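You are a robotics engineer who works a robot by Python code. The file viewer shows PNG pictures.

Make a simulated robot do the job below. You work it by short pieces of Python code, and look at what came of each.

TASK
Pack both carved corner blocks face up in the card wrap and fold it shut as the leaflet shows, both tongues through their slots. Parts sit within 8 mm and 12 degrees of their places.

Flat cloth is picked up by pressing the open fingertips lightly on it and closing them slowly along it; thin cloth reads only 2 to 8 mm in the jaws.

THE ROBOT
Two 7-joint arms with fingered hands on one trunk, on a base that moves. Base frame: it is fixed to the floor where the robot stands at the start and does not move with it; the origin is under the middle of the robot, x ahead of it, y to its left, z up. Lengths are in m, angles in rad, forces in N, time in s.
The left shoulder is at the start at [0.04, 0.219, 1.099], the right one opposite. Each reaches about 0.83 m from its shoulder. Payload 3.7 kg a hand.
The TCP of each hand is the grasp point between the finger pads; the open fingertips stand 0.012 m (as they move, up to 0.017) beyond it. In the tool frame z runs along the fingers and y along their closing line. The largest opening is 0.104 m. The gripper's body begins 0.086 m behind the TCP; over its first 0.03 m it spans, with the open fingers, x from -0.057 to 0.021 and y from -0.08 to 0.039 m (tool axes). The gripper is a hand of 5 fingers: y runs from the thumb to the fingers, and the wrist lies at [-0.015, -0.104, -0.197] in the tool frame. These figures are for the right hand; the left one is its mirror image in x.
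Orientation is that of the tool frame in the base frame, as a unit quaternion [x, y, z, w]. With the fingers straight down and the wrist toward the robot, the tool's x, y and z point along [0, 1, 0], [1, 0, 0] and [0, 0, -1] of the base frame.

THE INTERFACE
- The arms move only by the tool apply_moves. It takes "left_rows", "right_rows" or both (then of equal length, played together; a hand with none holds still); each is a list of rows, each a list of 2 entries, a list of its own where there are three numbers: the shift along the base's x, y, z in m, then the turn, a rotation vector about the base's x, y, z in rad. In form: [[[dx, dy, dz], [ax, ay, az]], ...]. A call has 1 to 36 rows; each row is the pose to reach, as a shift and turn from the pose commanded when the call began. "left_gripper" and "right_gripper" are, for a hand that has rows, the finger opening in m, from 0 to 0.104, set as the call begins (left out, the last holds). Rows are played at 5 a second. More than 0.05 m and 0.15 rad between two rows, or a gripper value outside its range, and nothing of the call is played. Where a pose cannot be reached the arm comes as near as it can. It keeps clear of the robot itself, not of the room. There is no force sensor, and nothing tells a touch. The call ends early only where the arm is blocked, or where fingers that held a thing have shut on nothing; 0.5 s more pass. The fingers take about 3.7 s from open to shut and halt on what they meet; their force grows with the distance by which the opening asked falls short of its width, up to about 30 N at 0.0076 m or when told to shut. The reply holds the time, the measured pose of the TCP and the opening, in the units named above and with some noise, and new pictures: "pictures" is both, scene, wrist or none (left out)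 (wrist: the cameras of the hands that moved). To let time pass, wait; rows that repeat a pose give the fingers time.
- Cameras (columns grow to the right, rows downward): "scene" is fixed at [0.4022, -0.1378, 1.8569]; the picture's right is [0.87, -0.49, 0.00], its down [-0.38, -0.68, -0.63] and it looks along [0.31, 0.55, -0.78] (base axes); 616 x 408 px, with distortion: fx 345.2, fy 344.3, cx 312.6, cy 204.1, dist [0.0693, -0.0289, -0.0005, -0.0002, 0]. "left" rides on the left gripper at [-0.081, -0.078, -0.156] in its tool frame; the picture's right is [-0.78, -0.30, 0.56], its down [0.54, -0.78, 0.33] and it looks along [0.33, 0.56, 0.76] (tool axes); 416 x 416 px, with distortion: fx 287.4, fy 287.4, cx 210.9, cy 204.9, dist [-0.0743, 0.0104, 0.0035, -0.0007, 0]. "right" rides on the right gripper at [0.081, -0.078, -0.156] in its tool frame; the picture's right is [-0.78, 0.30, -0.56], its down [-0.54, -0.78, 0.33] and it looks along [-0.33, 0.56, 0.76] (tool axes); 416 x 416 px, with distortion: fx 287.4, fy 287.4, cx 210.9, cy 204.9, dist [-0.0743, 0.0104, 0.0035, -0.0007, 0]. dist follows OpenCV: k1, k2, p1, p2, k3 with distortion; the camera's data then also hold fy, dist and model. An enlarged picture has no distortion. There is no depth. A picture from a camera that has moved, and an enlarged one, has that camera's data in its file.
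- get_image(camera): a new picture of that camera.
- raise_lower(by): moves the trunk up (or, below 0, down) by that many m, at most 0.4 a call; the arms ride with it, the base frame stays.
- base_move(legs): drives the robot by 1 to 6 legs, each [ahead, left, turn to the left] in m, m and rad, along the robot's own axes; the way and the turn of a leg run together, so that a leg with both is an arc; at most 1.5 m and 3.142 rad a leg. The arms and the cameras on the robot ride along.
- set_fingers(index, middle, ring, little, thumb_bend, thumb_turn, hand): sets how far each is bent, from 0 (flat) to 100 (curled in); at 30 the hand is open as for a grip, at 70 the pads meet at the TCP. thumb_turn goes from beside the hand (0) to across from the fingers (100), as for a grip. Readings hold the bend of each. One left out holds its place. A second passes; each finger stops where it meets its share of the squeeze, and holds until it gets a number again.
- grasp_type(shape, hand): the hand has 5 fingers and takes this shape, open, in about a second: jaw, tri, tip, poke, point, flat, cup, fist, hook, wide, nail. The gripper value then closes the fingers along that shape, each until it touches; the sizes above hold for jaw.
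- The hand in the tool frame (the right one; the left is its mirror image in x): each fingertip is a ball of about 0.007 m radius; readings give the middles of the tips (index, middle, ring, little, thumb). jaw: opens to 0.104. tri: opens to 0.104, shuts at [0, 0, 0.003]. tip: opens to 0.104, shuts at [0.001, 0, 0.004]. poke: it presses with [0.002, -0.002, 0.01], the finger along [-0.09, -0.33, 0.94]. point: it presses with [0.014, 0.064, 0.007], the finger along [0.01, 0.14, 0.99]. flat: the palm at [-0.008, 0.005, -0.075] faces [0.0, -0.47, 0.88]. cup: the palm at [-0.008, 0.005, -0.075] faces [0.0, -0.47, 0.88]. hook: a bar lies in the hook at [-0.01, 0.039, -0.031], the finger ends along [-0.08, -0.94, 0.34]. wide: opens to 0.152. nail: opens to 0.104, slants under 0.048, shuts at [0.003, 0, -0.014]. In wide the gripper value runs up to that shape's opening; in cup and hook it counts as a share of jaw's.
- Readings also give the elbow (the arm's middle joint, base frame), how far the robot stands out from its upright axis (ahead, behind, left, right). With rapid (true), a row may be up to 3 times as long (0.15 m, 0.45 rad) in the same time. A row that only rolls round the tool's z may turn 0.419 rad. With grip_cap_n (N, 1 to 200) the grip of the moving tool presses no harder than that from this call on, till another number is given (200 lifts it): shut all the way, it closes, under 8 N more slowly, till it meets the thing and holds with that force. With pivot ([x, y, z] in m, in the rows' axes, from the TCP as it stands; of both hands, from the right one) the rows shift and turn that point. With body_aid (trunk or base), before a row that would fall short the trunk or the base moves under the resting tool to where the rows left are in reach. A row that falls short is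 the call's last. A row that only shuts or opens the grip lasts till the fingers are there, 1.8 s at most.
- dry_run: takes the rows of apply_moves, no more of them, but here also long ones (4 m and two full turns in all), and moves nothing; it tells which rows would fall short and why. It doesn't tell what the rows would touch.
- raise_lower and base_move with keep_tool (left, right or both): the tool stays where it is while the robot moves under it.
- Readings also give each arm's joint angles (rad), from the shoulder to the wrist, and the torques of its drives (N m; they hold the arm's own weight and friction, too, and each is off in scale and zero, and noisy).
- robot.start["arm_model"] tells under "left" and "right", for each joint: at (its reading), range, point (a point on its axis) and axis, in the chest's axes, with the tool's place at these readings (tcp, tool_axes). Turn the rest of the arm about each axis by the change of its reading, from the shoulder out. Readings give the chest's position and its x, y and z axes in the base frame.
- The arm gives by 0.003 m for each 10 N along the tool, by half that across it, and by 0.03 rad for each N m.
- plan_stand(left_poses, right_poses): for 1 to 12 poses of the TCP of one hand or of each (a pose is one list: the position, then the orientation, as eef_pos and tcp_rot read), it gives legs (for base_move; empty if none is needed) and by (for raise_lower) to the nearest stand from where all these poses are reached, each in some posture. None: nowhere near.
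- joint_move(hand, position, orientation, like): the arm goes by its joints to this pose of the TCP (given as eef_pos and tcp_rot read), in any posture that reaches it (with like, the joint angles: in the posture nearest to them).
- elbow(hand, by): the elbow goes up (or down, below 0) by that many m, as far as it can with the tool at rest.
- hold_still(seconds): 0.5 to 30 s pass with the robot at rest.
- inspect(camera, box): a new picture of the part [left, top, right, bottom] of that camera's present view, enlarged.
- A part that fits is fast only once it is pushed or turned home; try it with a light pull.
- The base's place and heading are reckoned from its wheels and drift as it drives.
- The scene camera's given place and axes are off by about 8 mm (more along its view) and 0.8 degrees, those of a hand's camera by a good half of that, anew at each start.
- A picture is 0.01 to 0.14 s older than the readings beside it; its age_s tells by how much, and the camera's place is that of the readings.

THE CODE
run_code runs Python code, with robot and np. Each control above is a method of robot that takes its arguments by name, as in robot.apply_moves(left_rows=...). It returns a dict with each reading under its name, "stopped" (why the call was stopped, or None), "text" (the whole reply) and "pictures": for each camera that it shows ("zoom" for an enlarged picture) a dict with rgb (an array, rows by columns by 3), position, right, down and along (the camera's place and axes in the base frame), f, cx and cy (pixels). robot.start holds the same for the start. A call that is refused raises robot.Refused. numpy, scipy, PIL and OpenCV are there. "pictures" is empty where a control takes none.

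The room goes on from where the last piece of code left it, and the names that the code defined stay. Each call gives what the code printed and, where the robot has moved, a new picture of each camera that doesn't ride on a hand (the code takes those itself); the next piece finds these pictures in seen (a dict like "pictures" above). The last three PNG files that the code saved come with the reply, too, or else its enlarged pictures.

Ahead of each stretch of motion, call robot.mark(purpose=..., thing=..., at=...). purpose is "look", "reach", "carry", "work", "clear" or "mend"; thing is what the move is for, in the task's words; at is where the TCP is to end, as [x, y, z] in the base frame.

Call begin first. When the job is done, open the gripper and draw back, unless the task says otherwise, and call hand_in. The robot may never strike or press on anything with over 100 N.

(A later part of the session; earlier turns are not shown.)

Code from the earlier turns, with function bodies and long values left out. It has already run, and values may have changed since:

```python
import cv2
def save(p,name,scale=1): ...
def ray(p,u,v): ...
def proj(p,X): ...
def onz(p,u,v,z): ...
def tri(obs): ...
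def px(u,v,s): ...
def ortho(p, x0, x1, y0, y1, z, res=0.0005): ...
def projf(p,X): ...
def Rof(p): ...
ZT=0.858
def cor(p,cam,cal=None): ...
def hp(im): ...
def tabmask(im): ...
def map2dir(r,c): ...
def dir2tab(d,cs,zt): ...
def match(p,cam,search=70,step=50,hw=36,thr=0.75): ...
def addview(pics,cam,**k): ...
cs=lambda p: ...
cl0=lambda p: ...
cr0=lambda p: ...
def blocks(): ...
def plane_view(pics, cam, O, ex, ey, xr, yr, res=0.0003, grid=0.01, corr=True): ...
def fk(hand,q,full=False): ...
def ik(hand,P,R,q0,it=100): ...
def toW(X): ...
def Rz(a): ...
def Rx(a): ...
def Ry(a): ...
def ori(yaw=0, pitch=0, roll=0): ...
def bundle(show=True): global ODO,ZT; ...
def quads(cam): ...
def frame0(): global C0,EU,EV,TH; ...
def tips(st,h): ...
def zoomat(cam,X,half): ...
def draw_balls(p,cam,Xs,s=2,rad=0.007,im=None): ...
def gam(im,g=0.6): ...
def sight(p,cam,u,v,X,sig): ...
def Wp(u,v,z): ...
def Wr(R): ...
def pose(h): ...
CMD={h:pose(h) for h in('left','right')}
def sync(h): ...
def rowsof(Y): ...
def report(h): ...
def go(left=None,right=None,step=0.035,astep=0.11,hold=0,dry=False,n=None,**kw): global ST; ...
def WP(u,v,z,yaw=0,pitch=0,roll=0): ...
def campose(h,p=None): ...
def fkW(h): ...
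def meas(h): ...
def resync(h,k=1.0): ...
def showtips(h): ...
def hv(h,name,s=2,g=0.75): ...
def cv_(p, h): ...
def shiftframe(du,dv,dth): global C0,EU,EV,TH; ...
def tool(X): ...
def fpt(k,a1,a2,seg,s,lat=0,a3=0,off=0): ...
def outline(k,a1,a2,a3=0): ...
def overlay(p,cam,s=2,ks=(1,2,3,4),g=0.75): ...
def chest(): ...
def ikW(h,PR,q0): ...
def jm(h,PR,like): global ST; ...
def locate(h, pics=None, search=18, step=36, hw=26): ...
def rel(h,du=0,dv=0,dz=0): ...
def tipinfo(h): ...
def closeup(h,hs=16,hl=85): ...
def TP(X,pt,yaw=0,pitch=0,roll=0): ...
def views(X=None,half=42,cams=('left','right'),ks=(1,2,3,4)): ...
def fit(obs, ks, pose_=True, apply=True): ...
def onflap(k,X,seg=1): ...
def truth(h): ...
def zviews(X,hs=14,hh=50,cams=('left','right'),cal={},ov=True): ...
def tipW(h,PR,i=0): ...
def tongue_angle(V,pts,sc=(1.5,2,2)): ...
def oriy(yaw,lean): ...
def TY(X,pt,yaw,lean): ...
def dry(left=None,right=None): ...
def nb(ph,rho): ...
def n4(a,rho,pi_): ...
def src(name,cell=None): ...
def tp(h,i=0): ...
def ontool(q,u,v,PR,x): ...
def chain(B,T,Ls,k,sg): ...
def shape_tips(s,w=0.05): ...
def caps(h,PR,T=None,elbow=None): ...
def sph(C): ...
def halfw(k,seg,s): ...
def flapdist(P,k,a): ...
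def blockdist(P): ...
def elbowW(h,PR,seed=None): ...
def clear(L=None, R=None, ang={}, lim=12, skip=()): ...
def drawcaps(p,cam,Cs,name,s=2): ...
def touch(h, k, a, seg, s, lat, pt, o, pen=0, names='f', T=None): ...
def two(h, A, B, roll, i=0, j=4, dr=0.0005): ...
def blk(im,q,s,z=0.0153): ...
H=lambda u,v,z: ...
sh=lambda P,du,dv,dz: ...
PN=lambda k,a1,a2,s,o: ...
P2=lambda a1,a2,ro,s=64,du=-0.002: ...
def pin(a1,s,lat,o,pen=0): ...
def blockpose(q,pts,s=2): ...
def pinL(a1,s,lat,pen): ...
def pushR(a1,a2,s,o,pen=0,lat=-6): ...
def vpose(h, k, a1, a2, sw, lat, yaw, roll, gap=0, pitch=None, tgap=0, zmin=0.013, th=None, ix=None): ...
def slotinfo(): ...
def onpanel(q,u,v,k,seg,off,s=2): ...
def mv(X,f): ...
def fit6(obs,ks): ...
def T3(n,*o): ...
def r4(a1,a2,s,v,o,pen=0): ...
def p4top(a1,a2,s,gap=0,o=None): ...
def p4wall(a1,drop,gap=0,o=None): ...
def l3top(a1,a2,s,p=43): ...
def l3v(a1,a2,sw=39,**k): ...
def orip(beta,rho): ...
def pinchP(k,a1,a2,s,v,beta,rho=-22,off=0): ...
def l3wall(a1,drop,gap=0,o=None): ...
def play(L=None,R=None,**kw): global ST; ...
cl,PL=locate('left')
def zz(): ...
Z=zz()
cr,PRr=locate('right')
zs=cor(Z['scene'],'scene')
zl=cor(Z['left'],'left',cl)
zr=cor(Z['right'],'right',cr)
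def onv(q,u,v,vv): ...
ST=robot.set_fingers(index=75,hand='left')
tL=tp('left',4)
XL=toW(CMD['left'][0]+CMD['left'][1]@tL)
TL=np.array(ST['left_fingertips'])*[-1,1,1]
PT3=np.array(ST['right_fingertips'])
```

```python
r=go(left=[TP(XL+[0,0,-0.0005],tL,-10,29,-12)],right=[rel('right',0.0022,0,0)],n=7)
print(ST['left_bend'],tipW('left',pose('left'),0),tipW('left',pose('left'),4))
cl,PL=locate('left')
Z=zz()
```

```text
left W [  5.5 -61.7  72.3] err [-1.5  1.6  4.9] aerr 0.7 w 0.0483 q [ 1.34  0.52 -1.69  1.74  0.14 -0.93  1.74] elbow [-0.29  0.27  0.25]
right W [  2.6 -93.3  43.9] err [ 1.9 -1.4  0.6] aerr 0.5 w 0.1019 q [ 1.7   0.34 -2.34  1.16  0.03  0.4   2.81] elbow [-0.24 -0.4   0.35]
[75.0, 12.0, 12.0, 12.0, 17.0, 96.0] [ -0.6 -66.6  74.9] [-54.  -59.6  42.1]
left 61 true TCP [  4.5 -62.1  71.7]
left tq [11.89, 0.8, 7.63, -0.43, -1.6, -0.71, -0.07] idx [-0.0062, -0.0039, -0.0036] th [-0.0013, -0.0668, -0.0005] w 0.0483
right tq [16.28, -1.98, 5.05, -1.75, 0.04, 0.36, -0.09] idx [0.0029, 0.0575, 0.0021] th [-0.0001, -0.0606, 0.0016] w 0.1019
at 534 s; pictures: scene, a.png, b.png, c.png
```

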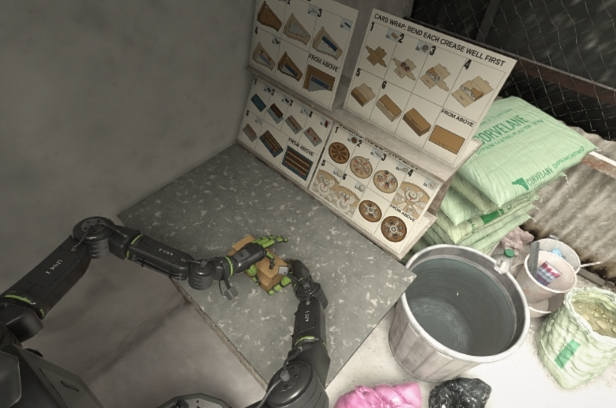

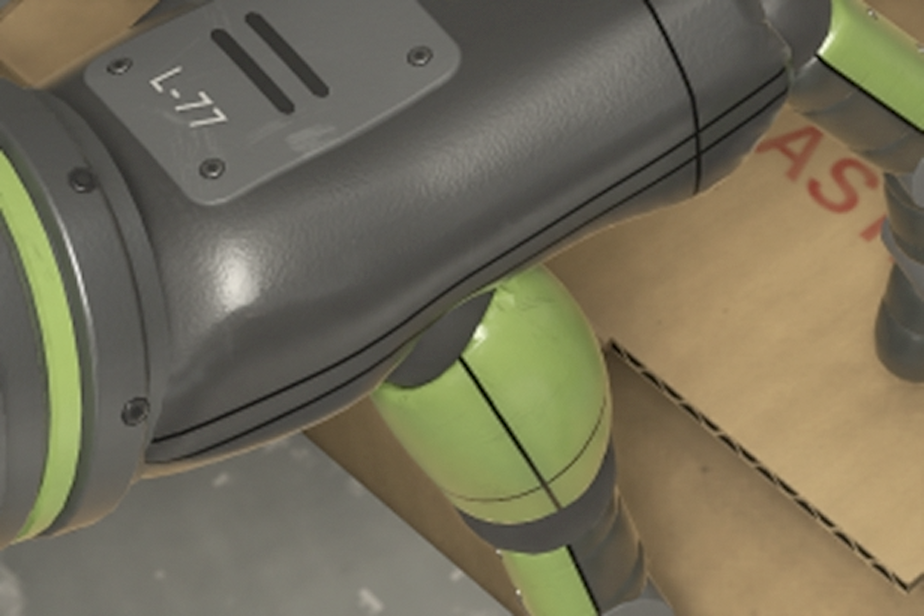

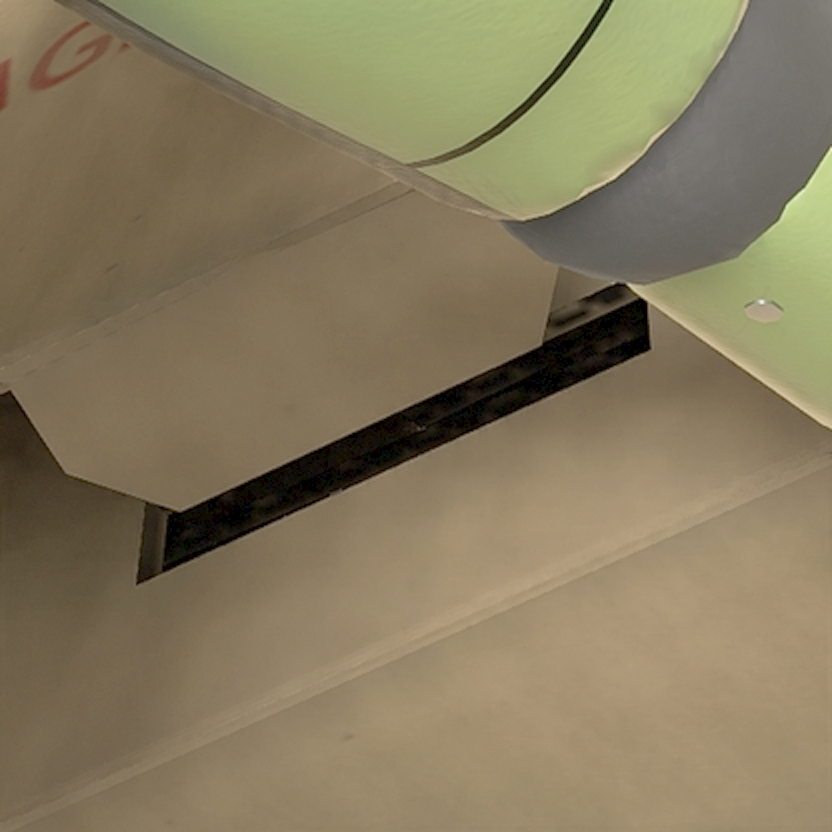

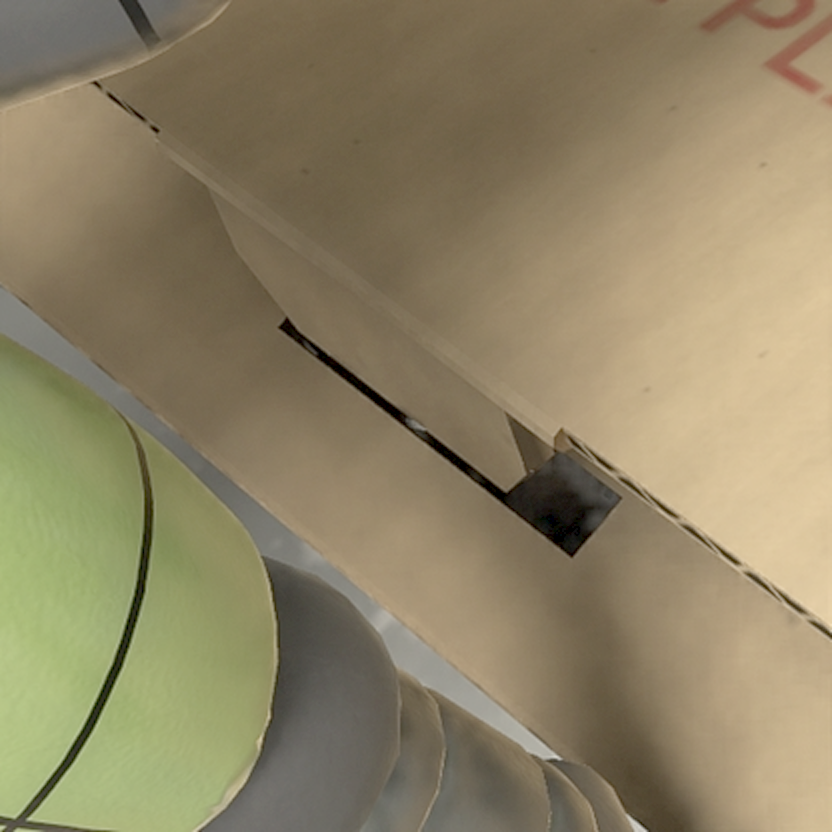

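```python
for n in ['go','play','rel','TP','zz','views','zviews','locate','tipinfo','tp','tipW','sh']:
    try:
        print(src(n))
    except Exception as e:
        print(n,'ERR',e)
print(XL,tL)
Z=zz()
```

```text
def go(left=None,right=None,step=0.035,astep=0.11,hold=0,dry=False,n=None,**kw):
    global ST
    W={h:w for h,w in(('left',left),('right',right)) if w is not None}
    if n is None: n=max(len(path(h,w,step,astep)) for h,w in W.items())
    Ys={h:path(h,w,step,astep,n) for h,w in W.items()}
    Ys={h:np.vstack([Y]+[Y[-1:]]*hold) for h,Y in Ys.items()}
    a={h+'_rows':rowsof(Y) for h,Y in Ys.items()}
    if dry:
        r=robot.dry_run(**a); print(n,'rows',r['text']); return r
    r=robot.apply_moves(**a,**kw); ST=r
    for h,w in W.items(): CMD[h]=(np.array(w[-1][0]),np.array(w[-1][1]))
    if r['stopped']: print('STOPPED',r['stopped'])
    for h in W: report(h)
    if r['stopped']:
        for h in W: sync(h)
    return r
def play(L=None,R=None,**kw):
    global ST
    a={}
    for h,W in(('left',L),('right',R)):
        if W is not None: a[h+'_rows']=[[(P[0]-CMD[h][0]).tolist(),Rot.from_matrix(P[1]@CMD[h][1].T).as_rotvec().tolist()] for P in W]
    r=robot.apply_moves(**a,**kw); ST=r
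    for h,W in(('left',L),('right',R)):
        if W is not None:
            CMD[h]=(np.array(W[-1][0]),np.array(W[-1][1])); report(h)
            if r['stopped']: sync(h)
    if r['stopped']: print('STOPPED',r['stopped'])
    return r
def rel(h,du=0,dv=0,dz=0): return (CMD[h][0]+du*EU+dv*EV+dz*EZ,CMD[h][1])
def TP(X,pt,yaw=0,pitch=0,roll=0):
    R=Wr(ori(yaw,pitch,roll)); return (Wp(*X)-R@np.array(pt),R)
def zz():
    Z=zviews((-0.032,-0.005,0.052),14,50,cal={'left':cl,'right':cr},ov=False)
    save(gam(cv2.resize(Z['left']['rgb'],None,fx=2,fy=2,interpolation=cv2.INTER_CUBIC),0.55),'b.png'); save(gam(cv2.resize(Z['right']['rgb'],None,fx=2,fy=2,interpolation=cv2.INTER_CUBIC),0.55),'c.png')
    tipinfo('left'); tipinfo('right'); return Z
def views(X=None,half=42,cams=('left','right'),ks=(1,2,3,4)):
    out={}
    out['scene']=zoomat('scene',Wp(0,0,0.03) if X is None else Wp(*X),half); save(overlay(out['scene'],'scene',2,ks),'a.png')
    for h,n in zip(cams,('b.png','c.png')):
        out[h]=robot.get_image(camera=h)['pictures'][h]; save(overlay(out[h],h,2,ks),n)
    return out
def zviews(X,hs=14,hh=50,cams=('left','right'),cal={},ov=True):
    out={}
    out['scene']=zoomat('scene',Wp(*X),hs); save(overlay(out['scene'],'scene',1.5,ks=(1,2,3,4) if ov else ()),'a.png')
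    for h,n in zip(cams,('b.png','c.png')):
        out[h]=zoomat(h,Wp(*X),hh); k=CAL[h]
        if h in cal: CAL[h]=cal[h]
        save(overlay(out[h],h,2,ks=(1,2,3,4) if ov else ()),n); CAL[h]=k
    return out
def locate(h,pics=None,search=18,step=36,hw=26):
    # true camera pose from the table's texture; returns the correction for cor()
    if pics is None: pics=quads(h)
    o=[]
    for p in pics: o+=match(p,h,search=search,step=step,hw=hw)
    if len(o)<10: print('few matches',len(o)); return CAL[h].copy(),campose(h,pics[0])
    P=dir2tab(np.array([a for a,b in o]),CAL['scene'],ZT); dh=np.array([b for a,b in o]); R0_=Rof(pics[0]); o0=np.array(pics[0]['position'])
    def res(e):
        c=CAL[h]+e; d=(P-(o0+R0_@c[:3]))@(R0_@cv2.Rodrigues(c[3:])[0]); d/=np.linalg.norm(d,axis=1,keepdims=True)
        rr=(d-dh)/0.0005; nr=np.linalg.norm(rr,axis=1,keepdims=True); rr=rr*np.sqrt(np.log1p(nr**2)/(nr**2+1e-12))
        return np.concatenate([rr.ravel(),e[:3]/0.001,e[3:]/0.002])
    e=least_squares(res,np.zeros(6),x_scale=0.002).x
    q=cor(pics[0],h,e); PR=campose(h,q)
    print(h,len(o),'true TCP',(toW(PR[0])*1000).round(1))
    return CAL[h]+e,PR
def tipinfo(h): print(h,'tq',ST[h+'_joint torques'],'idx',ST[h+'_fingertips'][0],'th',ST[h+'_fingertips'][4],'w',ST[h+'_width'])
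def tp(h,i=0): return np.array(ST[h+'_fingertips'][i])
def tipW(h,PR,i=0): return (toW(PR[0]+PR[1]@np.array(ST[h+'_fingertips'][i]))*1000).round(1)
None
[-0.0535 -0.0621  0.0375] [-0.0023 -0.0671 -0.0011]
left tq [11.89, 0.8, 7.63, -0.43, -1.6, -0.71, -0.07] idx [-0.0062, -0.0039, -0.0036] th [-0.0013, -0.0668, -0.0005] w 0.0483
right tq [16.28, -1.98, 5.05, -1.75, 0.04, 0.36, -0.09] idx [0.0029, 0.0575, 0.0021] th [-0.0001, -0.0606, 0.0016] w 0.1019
at 534 s; pictures: a.png, b.png, c.png
```

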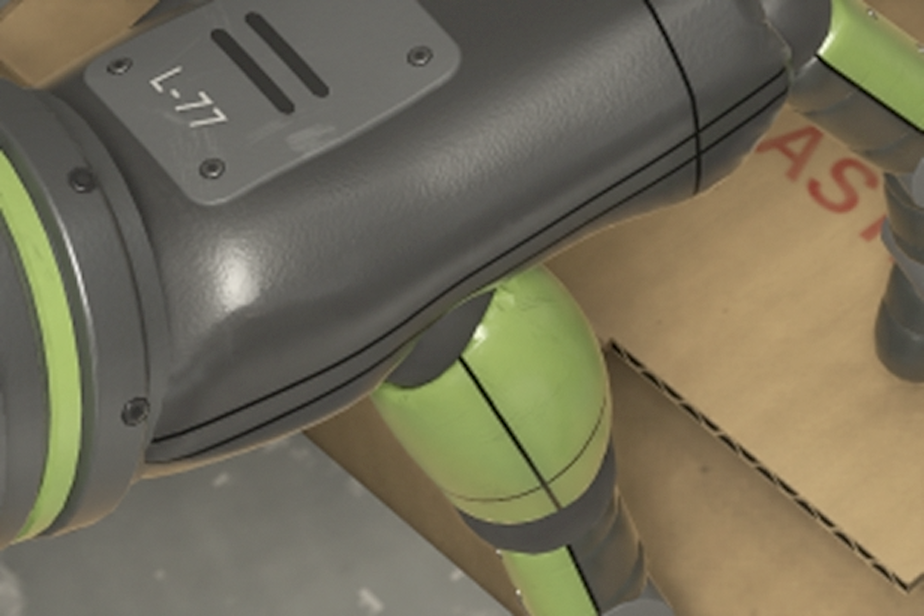

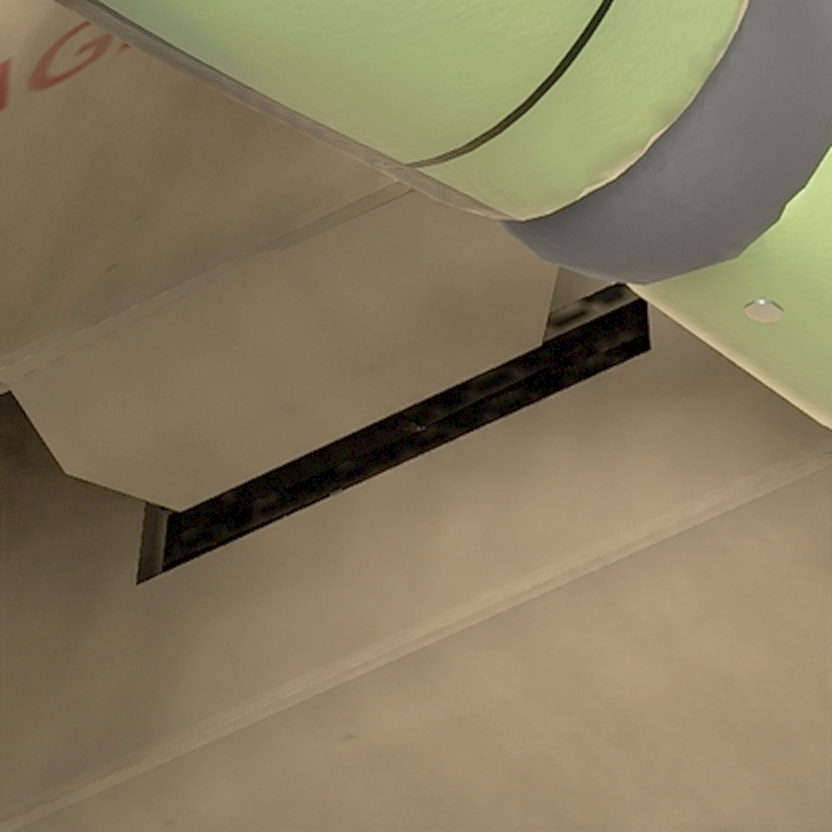

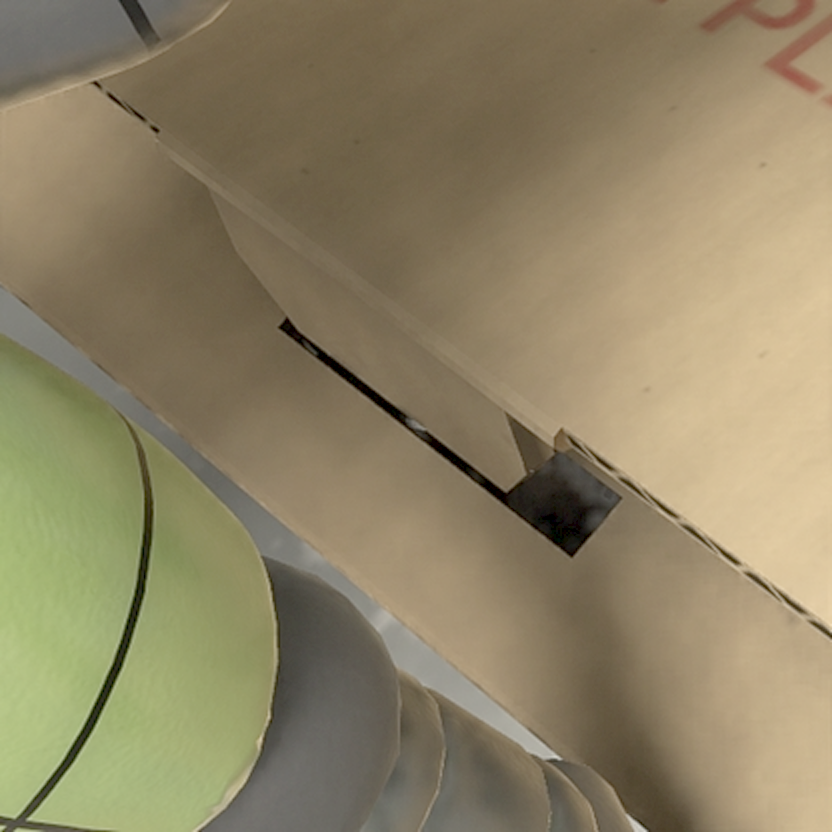

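```python
print(src('T3')); print(src('zoomat')); print(src('cor')); print(src('ori'))
for h in('left','right'): print(h,(toW(Z[h]['position'])*1000).round(1))
```

```text
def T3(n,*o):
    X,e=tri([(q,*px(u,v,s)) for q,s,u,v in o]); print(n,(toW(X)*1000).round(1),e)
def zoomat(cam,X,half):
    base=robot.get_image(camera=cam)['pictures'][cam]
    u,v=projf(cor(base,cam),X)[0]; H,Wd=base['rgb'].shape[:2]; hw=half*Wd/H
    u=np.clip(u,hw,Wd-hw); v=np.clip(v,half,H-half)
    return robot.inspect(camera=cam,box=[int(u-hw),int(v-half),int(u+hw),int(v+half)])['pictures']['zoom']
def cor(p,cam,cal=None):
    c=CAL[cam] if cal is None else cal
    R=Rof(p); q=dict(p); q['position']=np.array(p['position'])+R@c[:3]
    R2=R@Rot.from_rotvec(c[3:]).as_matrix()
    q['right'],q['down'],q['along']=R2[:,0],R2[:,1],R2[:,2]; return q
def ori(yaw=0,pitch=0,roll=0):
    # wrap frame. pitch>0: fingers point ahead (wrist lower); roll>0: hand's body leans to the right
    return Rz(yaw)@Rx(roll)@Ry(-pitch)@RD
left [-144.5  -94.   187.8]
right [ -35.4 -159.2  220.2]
at 534 s; pictures: none, as the robot has not moved
```

```python
qL=cor(Z['left'],'left',cl); qR=cor(Z['right'],'right',cr)
T3('tip left',(qL,2,178,512),(qR,2,285,318))
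T3('tip right',(qL,2,545,345),(qR,2,508,495))
T3('slot near left',(qL,2,137,584),(qR,2,278,328))
T3('slot near right',(qL,2,651,349),(qR,2,572,556))
T3('slot far right',(qL,2,645,277),(qR,2,621,497))
```

```text
tip left [-33.6  15.4  53.6] [0.0002, 0.0002]
tip right [-33.8 -17.5  52.7] [0.0006, 0.0006]
slot near left [-34.5  21.6  48.6] [0.0006, 0.0006]
slot near right [-34.6 -24.   48.4] [0.0005, 0.0005]
slot far right [-28.1 -23.7  48.2] [0.0004, 0.0004]
at 534 s; pictures: none, as the robot has not moved
```

```python
def idxat(P,i=0): return (toW(P[0]+P[1]@tp('left',i))*1000).round(1)
print('now',idxat(CMD['left']),idxat(CMD['left'],4))
for dz,y,p,r in[(-0.001,-9,22,-13),(-0.001,-9,20,-13),(-0.0012,-8.5,18.5,-13.5),(-0.0015,-8,15.5,-14),(-0.0015,-8,14,-14)]:
    P=TP(XL+[0,0,dz],tL,y,p,r); print(p,idxat(P),idxat(P,4),[idxat(P,i) for i in(1,2,3)])
cl,PRl=locate('left'); print(tipW('left',PRl,0),tipW('left',PRl,4))
cr,PRr=locate('right'); print(tipW('right',PRr,0))
```

```text
now [  0.3 -68.5  69.9] [-52.8 -61.3  36.4]
22 [  3.8 -69.1  62.7] [-52.8 -61.3  35.8] [array([ 91.9, -58.1,  95.1]), array([ 89.7, -36.7,  92.9]), array([ 71.6, -14.3,  98.5])]
20 [  4.6 -69.7  60.7] [-52.9 -61.3  35.8] [array([ 93.8, -59.6,  90.2]), array([ 91.7, -38.1,  88.2]), array([ 74. , -15.6,  94.6])]
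18.5 [  5.2 -69.4  59. ] [-52.9 -61.3  35.6] [array([ 95.2, -58.9,  86.1]), array([ 92.9, -37.5,  84. ]), array([ 75.4, -15. ,  90.7])]
15.5 [  6.3 -69.6  55.7] [-52.9 -61.3  35.3] [array([ 97.6, -59.4,  78.1]), array([ 95.3, -38. ,  76.1]), array([ 78.2, -15.4,  83.6])]
14 [  6.7 -70.1  54.1] [-52.9 -61.3  35.3] [array([ 98.6, -60.5,  74.3]), array([ 96.4, -39. ,  72.4]), array([ 79.6, -16.4,  80.5])]
left 63 true TCP [  4.5 -62.1  71.7]
[ -1.5 -67.   74.3] [-55.1 -60.1  41.6]
right 322 true TCP [  1.8 -93.5  43.1]
[ 54.5 -71.2  36.4]
at 534 s; pictures: 2123_zoom.png, 2124_zoom.png, 2125_zoom.png
```

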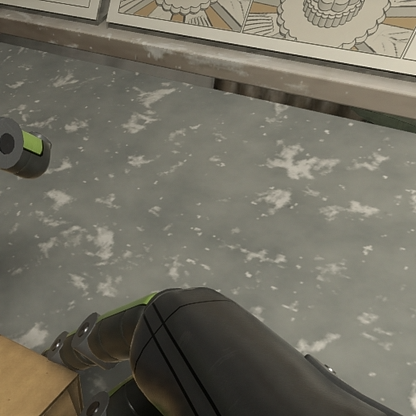

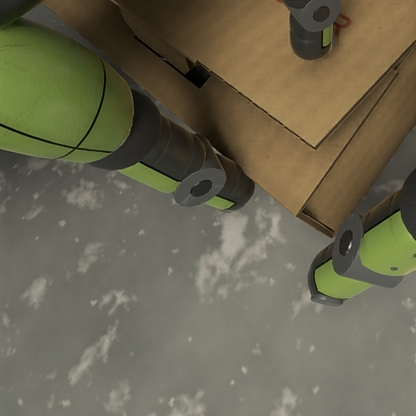

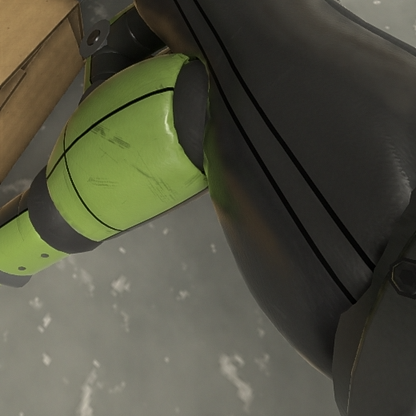

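```python
P=TP(XL+[0,0,-0.0012],tL,-8.5,17.5,-13.5)
robot.mark(purpose='work',thing='tongue of flap 4 through its slot',at=P[0].tolist())
go(left=[P],n=8)
cl,PRl=locate('left'); print(tipW('left',PRl,0),tipW('left',PRl,4))
Z=zz()
```

```text
left W [  9.4 -62.3  60.4] err [-2.5  2.   6.1] aerr 0.9 w 0.0477 q [ 1.42  0.48 -1.72  1.62  0.49 -0.84  1.58] elbow [-0.28  0.26  0.28]
left 62 true TCP [  9.  -63.8  60. ]
[  2.5 -67.4  62.9] [-55.3 -60.7  42.1]
left tq [12.12, 0.3, 7.13, -0.96, -1.41, -0.28, -0.06] idx [-0.005, -0.0052, -0.0033] th [-0.0013, -0.0668, -0.0005] w 0.0477
right tq [17.05, -1.41, 5.26, -1.79, 0.03, 0.49, -0.1] idx [0.0029, 0.0566, 0.0031] th [-0.0001, -0.0606, 0.0016] w 0.1018
at 536 s; pictures: scene, a.png, b.png, c.png
```

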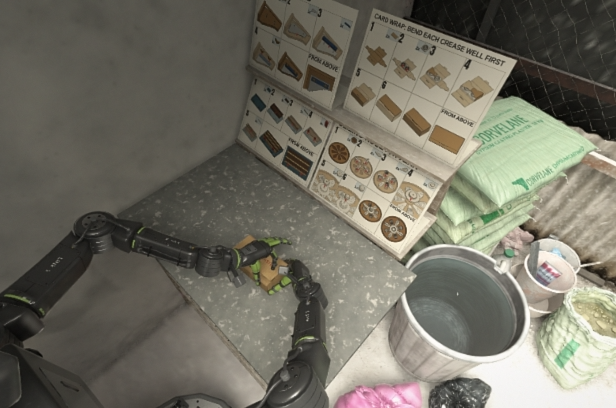

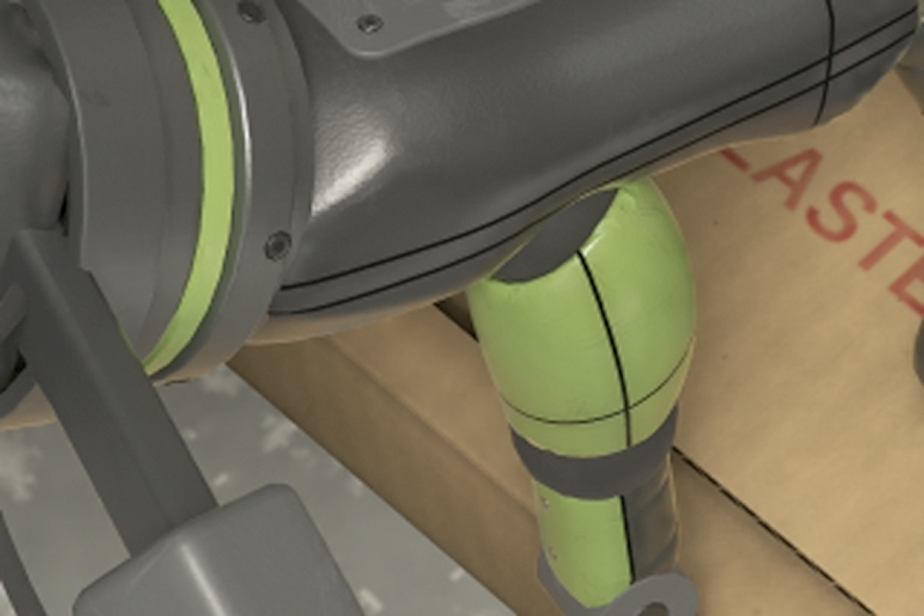

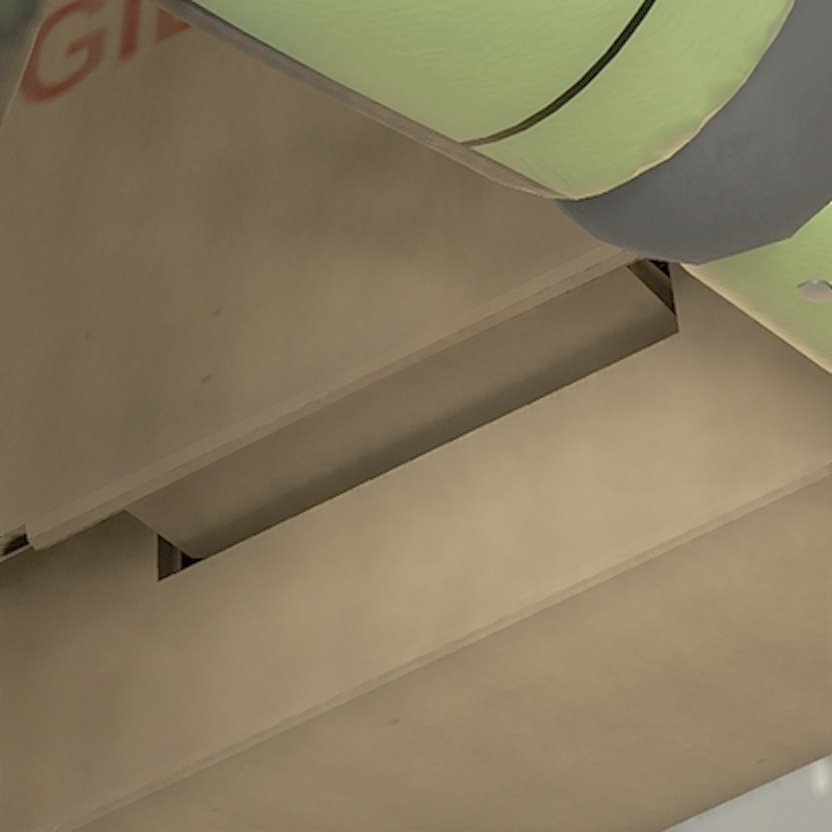

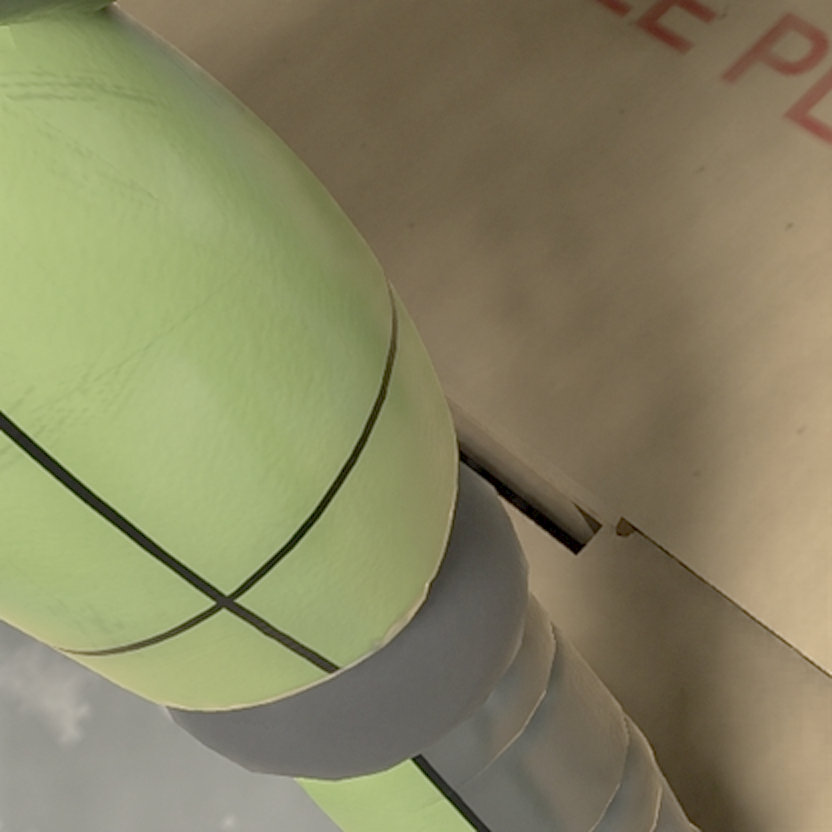

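```python
P=TP(XL+[0,0,-0.002],tL,-8,12.5,-14)
robot.mark(purpose='work',thing='tongue of flap 4 through its slot',at=P[0].tolist())
go(left=[P],n=5)
cl,PRl=locate('left'); print(tipW('left',PRl,0),tipW('left',PRl,4))
Z=zz()
```

```text
left W [ 12.2 -63.7  55.7] err [-0.9  2.   7.7] aerr 0.6 w 0.0477 q [ 1.47  0.46 -1.76  1.56  0.66 -0.8   1.49] elbow [-0.27  0.26  0.29]
left 81 true TCP [ 11.7 -64.6  55.7]
[  4.4 -67.4  60.9] [-55.2 -59.7  44.5]
left tq [10.79, 0.81, 5.75, -1.45, -1.08, -0.53, -0.08] idx [-0.0049, -0.0059, -0.0055] th [-0.001, -0.068, -0.0023] w 0.0477
right tq [16.5, -1.77, 5.05, -2.19, -0.02, 0.48, -0.06] idx [0.0029, 0.0566, 0.0031] th [-0.0001, -0.0606, 0.0016] w 0.1017
at 538 s; pictures: scene, a.png, b.png, c.png
```

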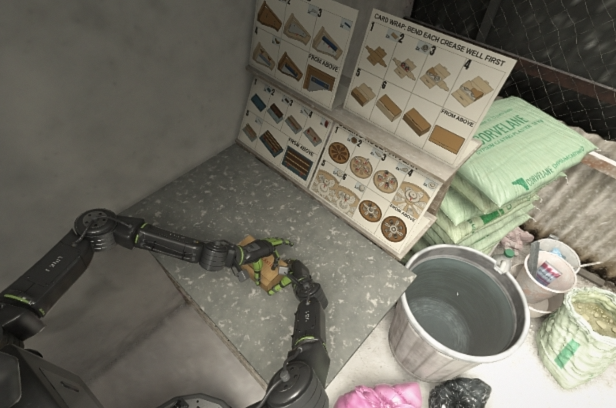

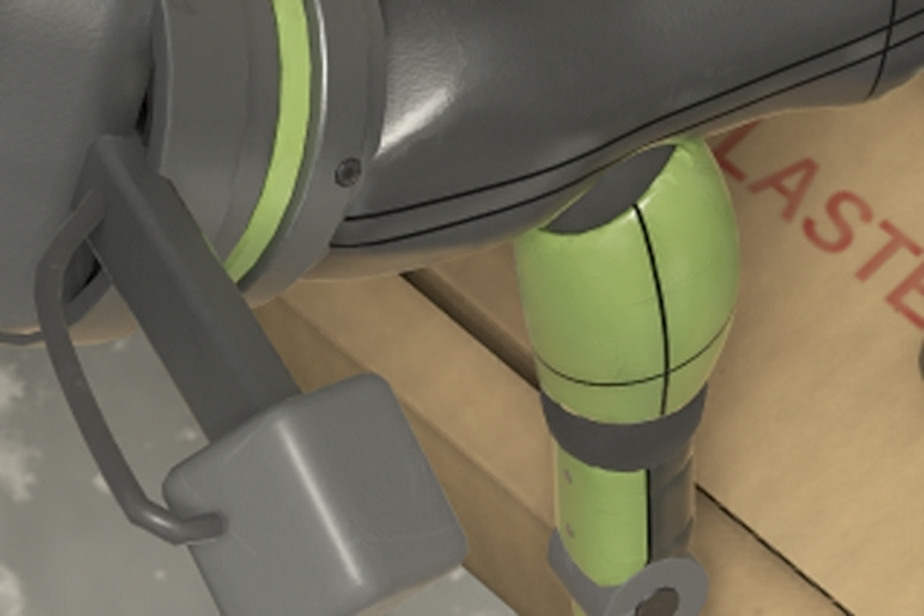

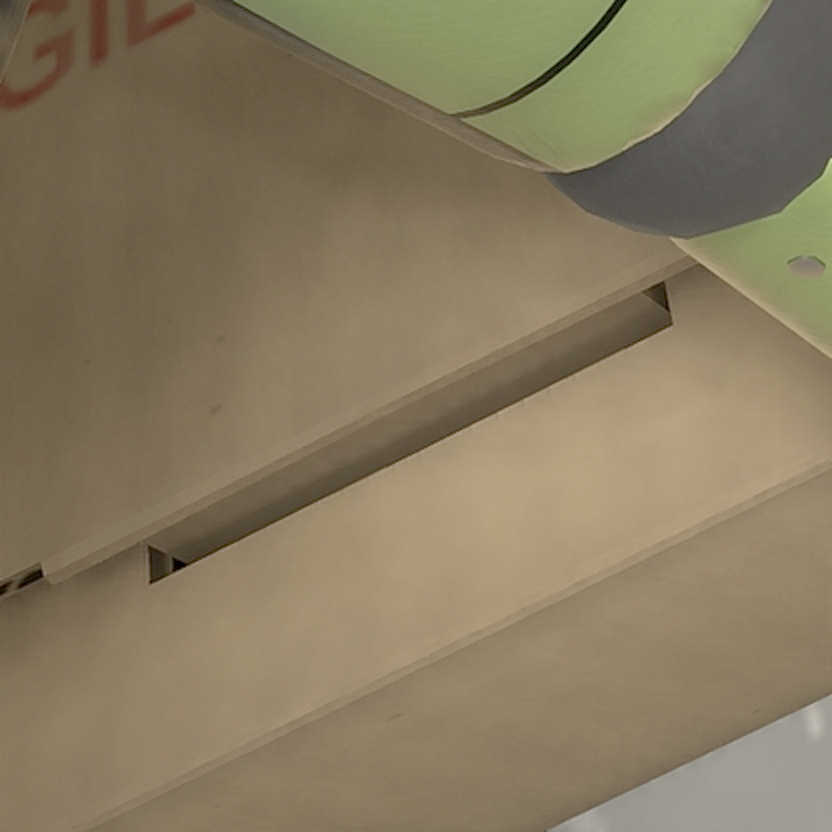

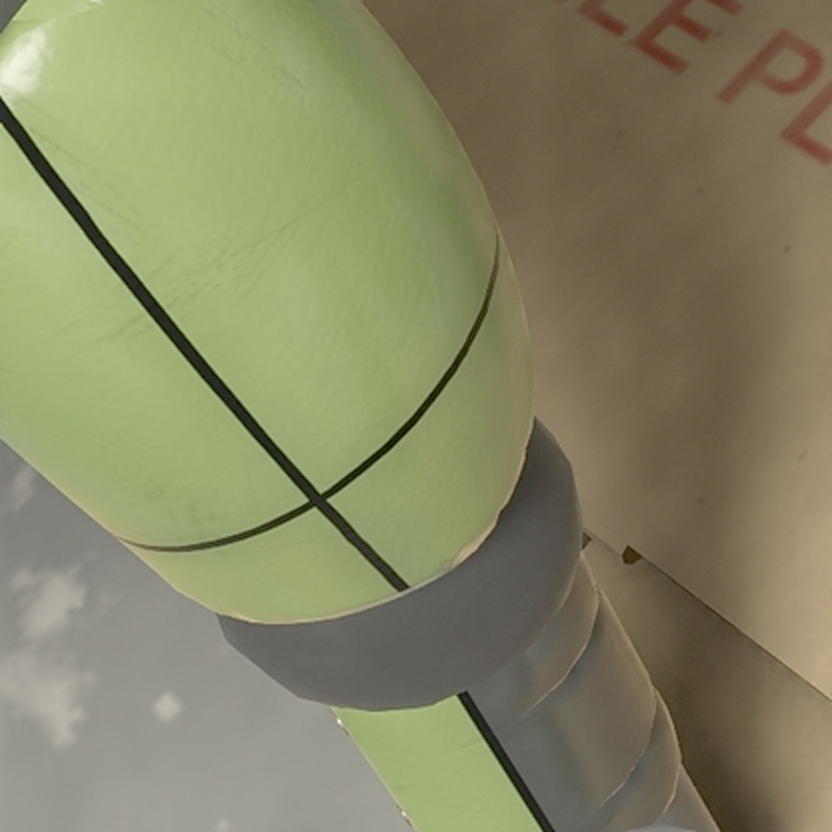

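```python
cr,PRr=locate('right')
Z2=zviews((-0.03,-0.08,0.05),14,45,cal={'left':cl,'right':cr},ov=False)
save(gam(cv2.resize(Z2['left']['rgb'],None,fx=2,fy=2,interpolation=cv2.INTER_CUBIC),0.6),'b.png'); save(gam(cv2.resize(Z2['right']['rgb'],None,fx=2,fy=2,interpolation=cv2.INTER_CUBIC),0.6),'c.png')
```

```text
right 355 true TCP [  1.2 -93.6  42.8]
at 538 s; pictures: a.png, b.png, c.png
```

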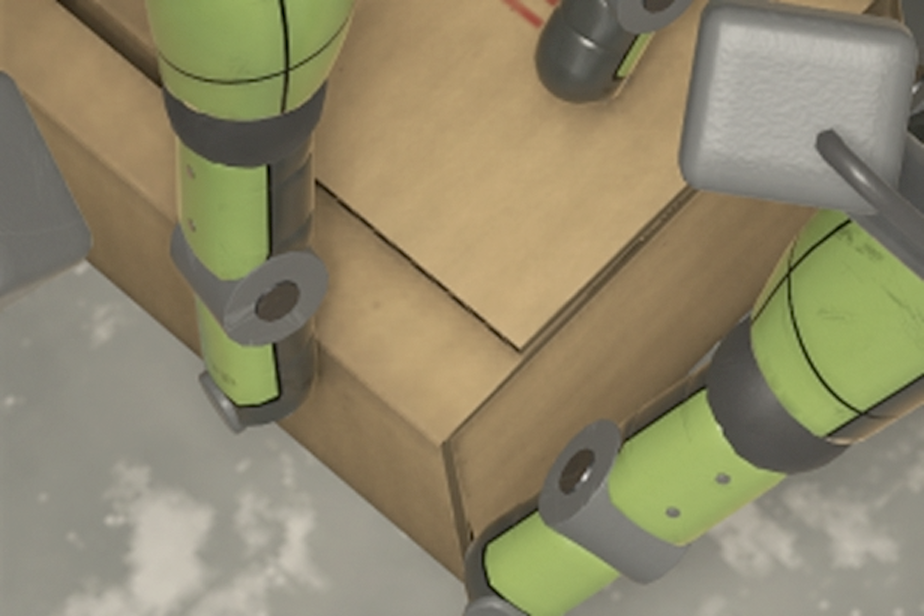

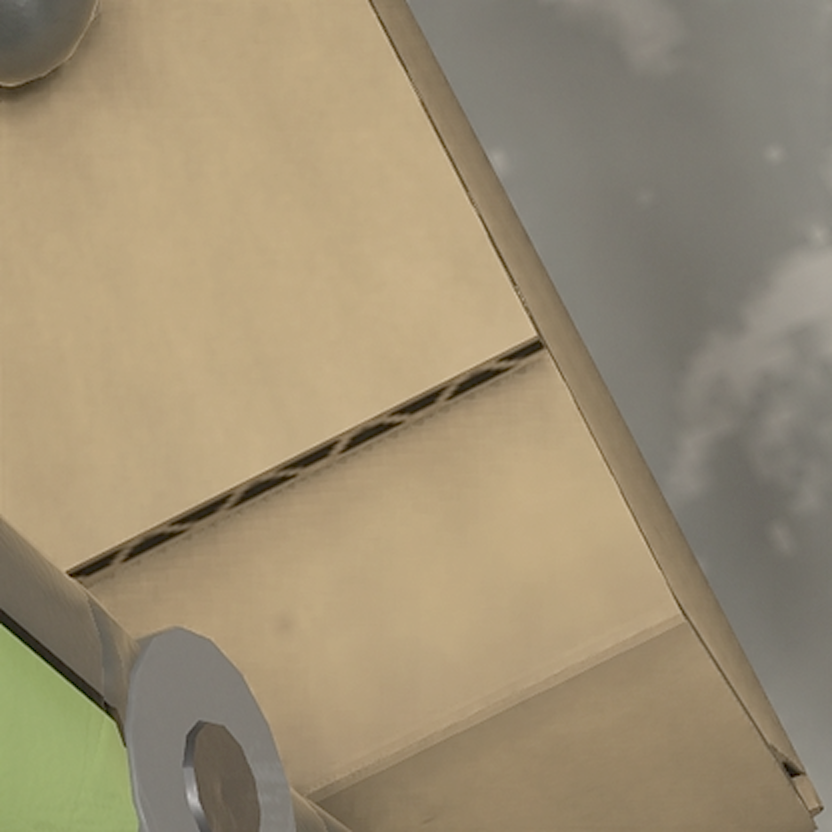

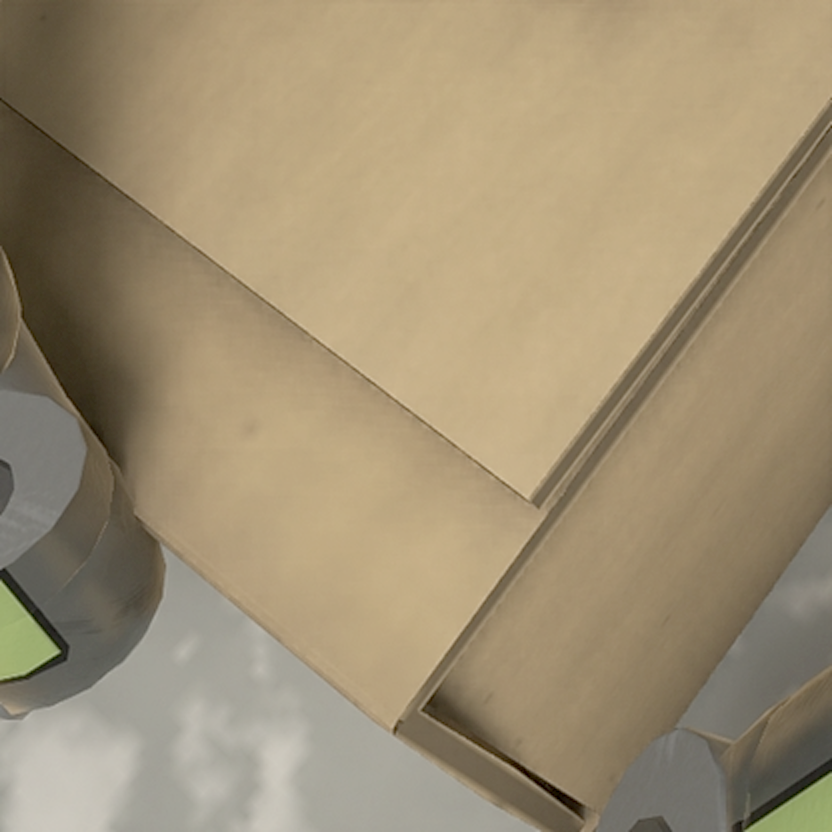

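```python
qL=cor(Z2['left'],'left',cl); qR=cor(Z2['right'],'right',cr); qS=cor(Z2['scene'],'scene')
T3('top4 corner',(qL,2,538,336),(qR,2,533,500))
T3('top4 corner 3',(qL,2,538,336),(qR,2,533,500),(qS,1.5,521,347))
T3('top3 hinge corner',(qL,2,679,614),(qR,2,399,722))
V=views(half=30,ks=())
```

```text
top4 corner [-30.4 -89.6  50.9] [0.0001, 0.0001]
top4 corner 3 [-30.3 -89.6  51. ] [0.0001, 0.0002, 0.0003]
top3 hinge corner [-46.8 -89.1  45.4] [0.0001, 0.0001]
at 538 s; pictures: a.png, b.png, c.png
```

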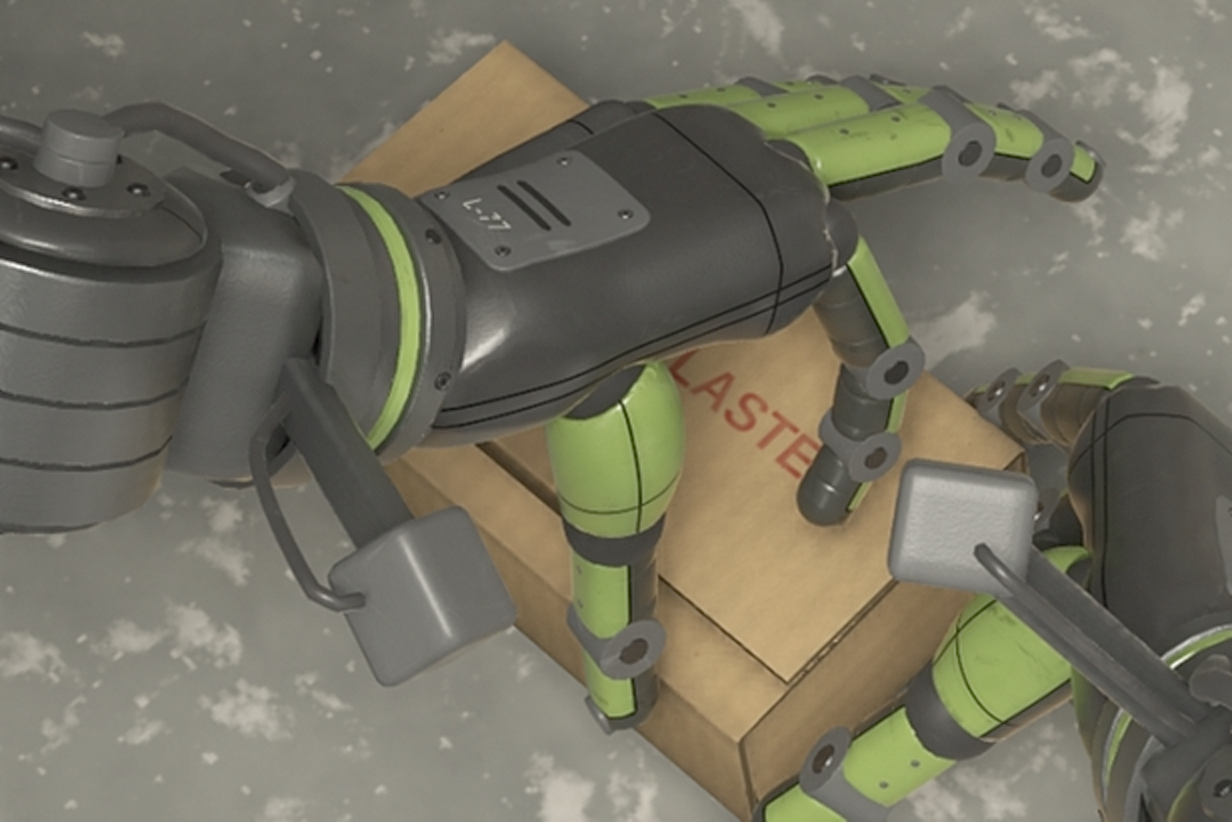

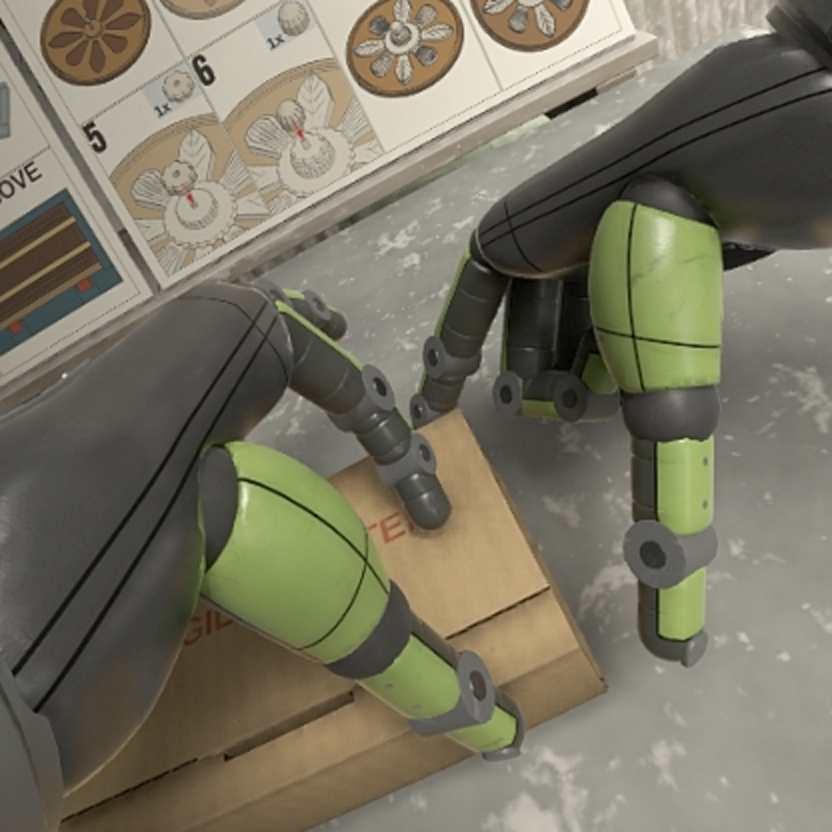

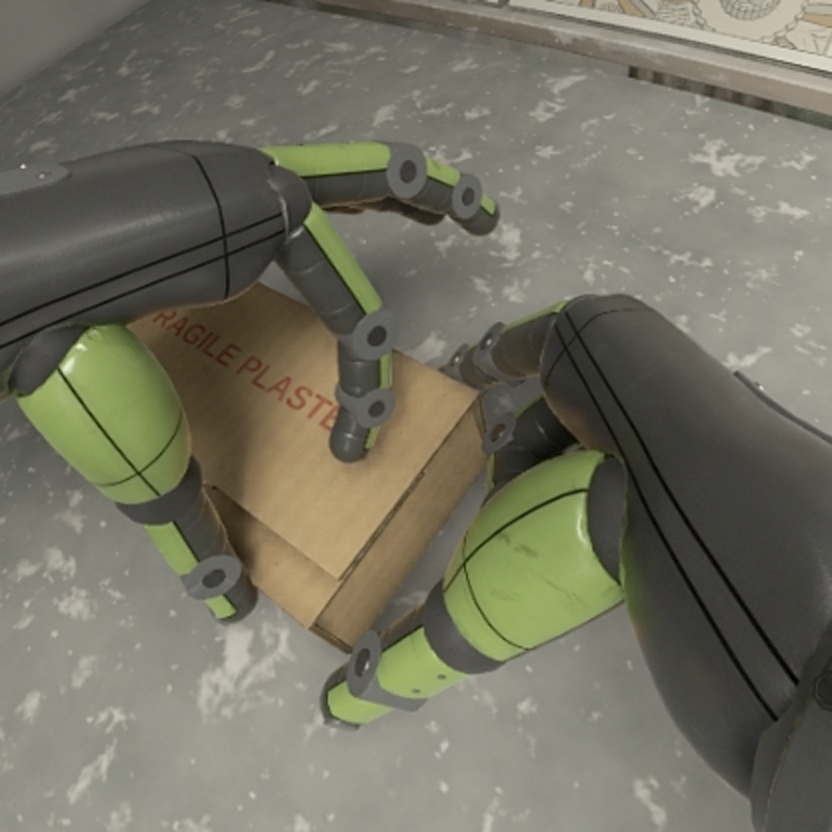

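```python
ST=robot.hold_still(seconds=4)
PL=rel('left',-0.011,0,0.0005); PR_=rel('right',0.012,-0.002,0.001)
robot.mark(purpose='clear',thing='walls 3 and 4 of the card wrap',at=PR_[0].tolist())
go(left=[PL],right=[PR_],n=6)
cl,PRl=locate('left'); print(tipW('left',PRl,0),tipW('left',PRl,4))
cr,PRr=locate('right'); print(tipW('right',PRr,0))
Z=zz()
```

```text
left W [  4.6 -63.1  56.6] err [2.1 3.6 8.1] aerr 0.5 w 0.0401 q [ 1.47  0.47 -1.75  1.6   0.63 -0.83  1.52] elbow [-0.28  0.26  0.29]
right W [ 11.7 -95.4  43.8] err [-0.8 -2.5 -0.5] aerr 0.3 w 0.0982 q [ 1.68  0.33 -2.34  1.1   0.04  0.44  2.82] elbow [-0.24 -0.39  0.34]
left 75 true TCP [  4.1 -63.7  56.2]
[ -3.6 -67.5  61.4] [-56.3 -60.6  42.6]
right 411 true TCP [ 11.2 -96.5  43.7]
[ 59.  -74.3  36.4]
left tq [9.5, 0.79, 5.04, 0.47, -0.23, -0.34, -0.09] idx [-0.0059, -0.0062, -0.0053] th [-0.0012, -0.062, 0.0012] w 0.0401
right tq [18.64, -0.5, 5.67, -2.99, 0.24, -0.28, -0.06] idx [0.0033, 0.0529, 0.0037] th [-0.0001, -0.0606, 0.0016] w 0.0982
at 543 s; pictures: scene, a.png, b.png, c.png
```

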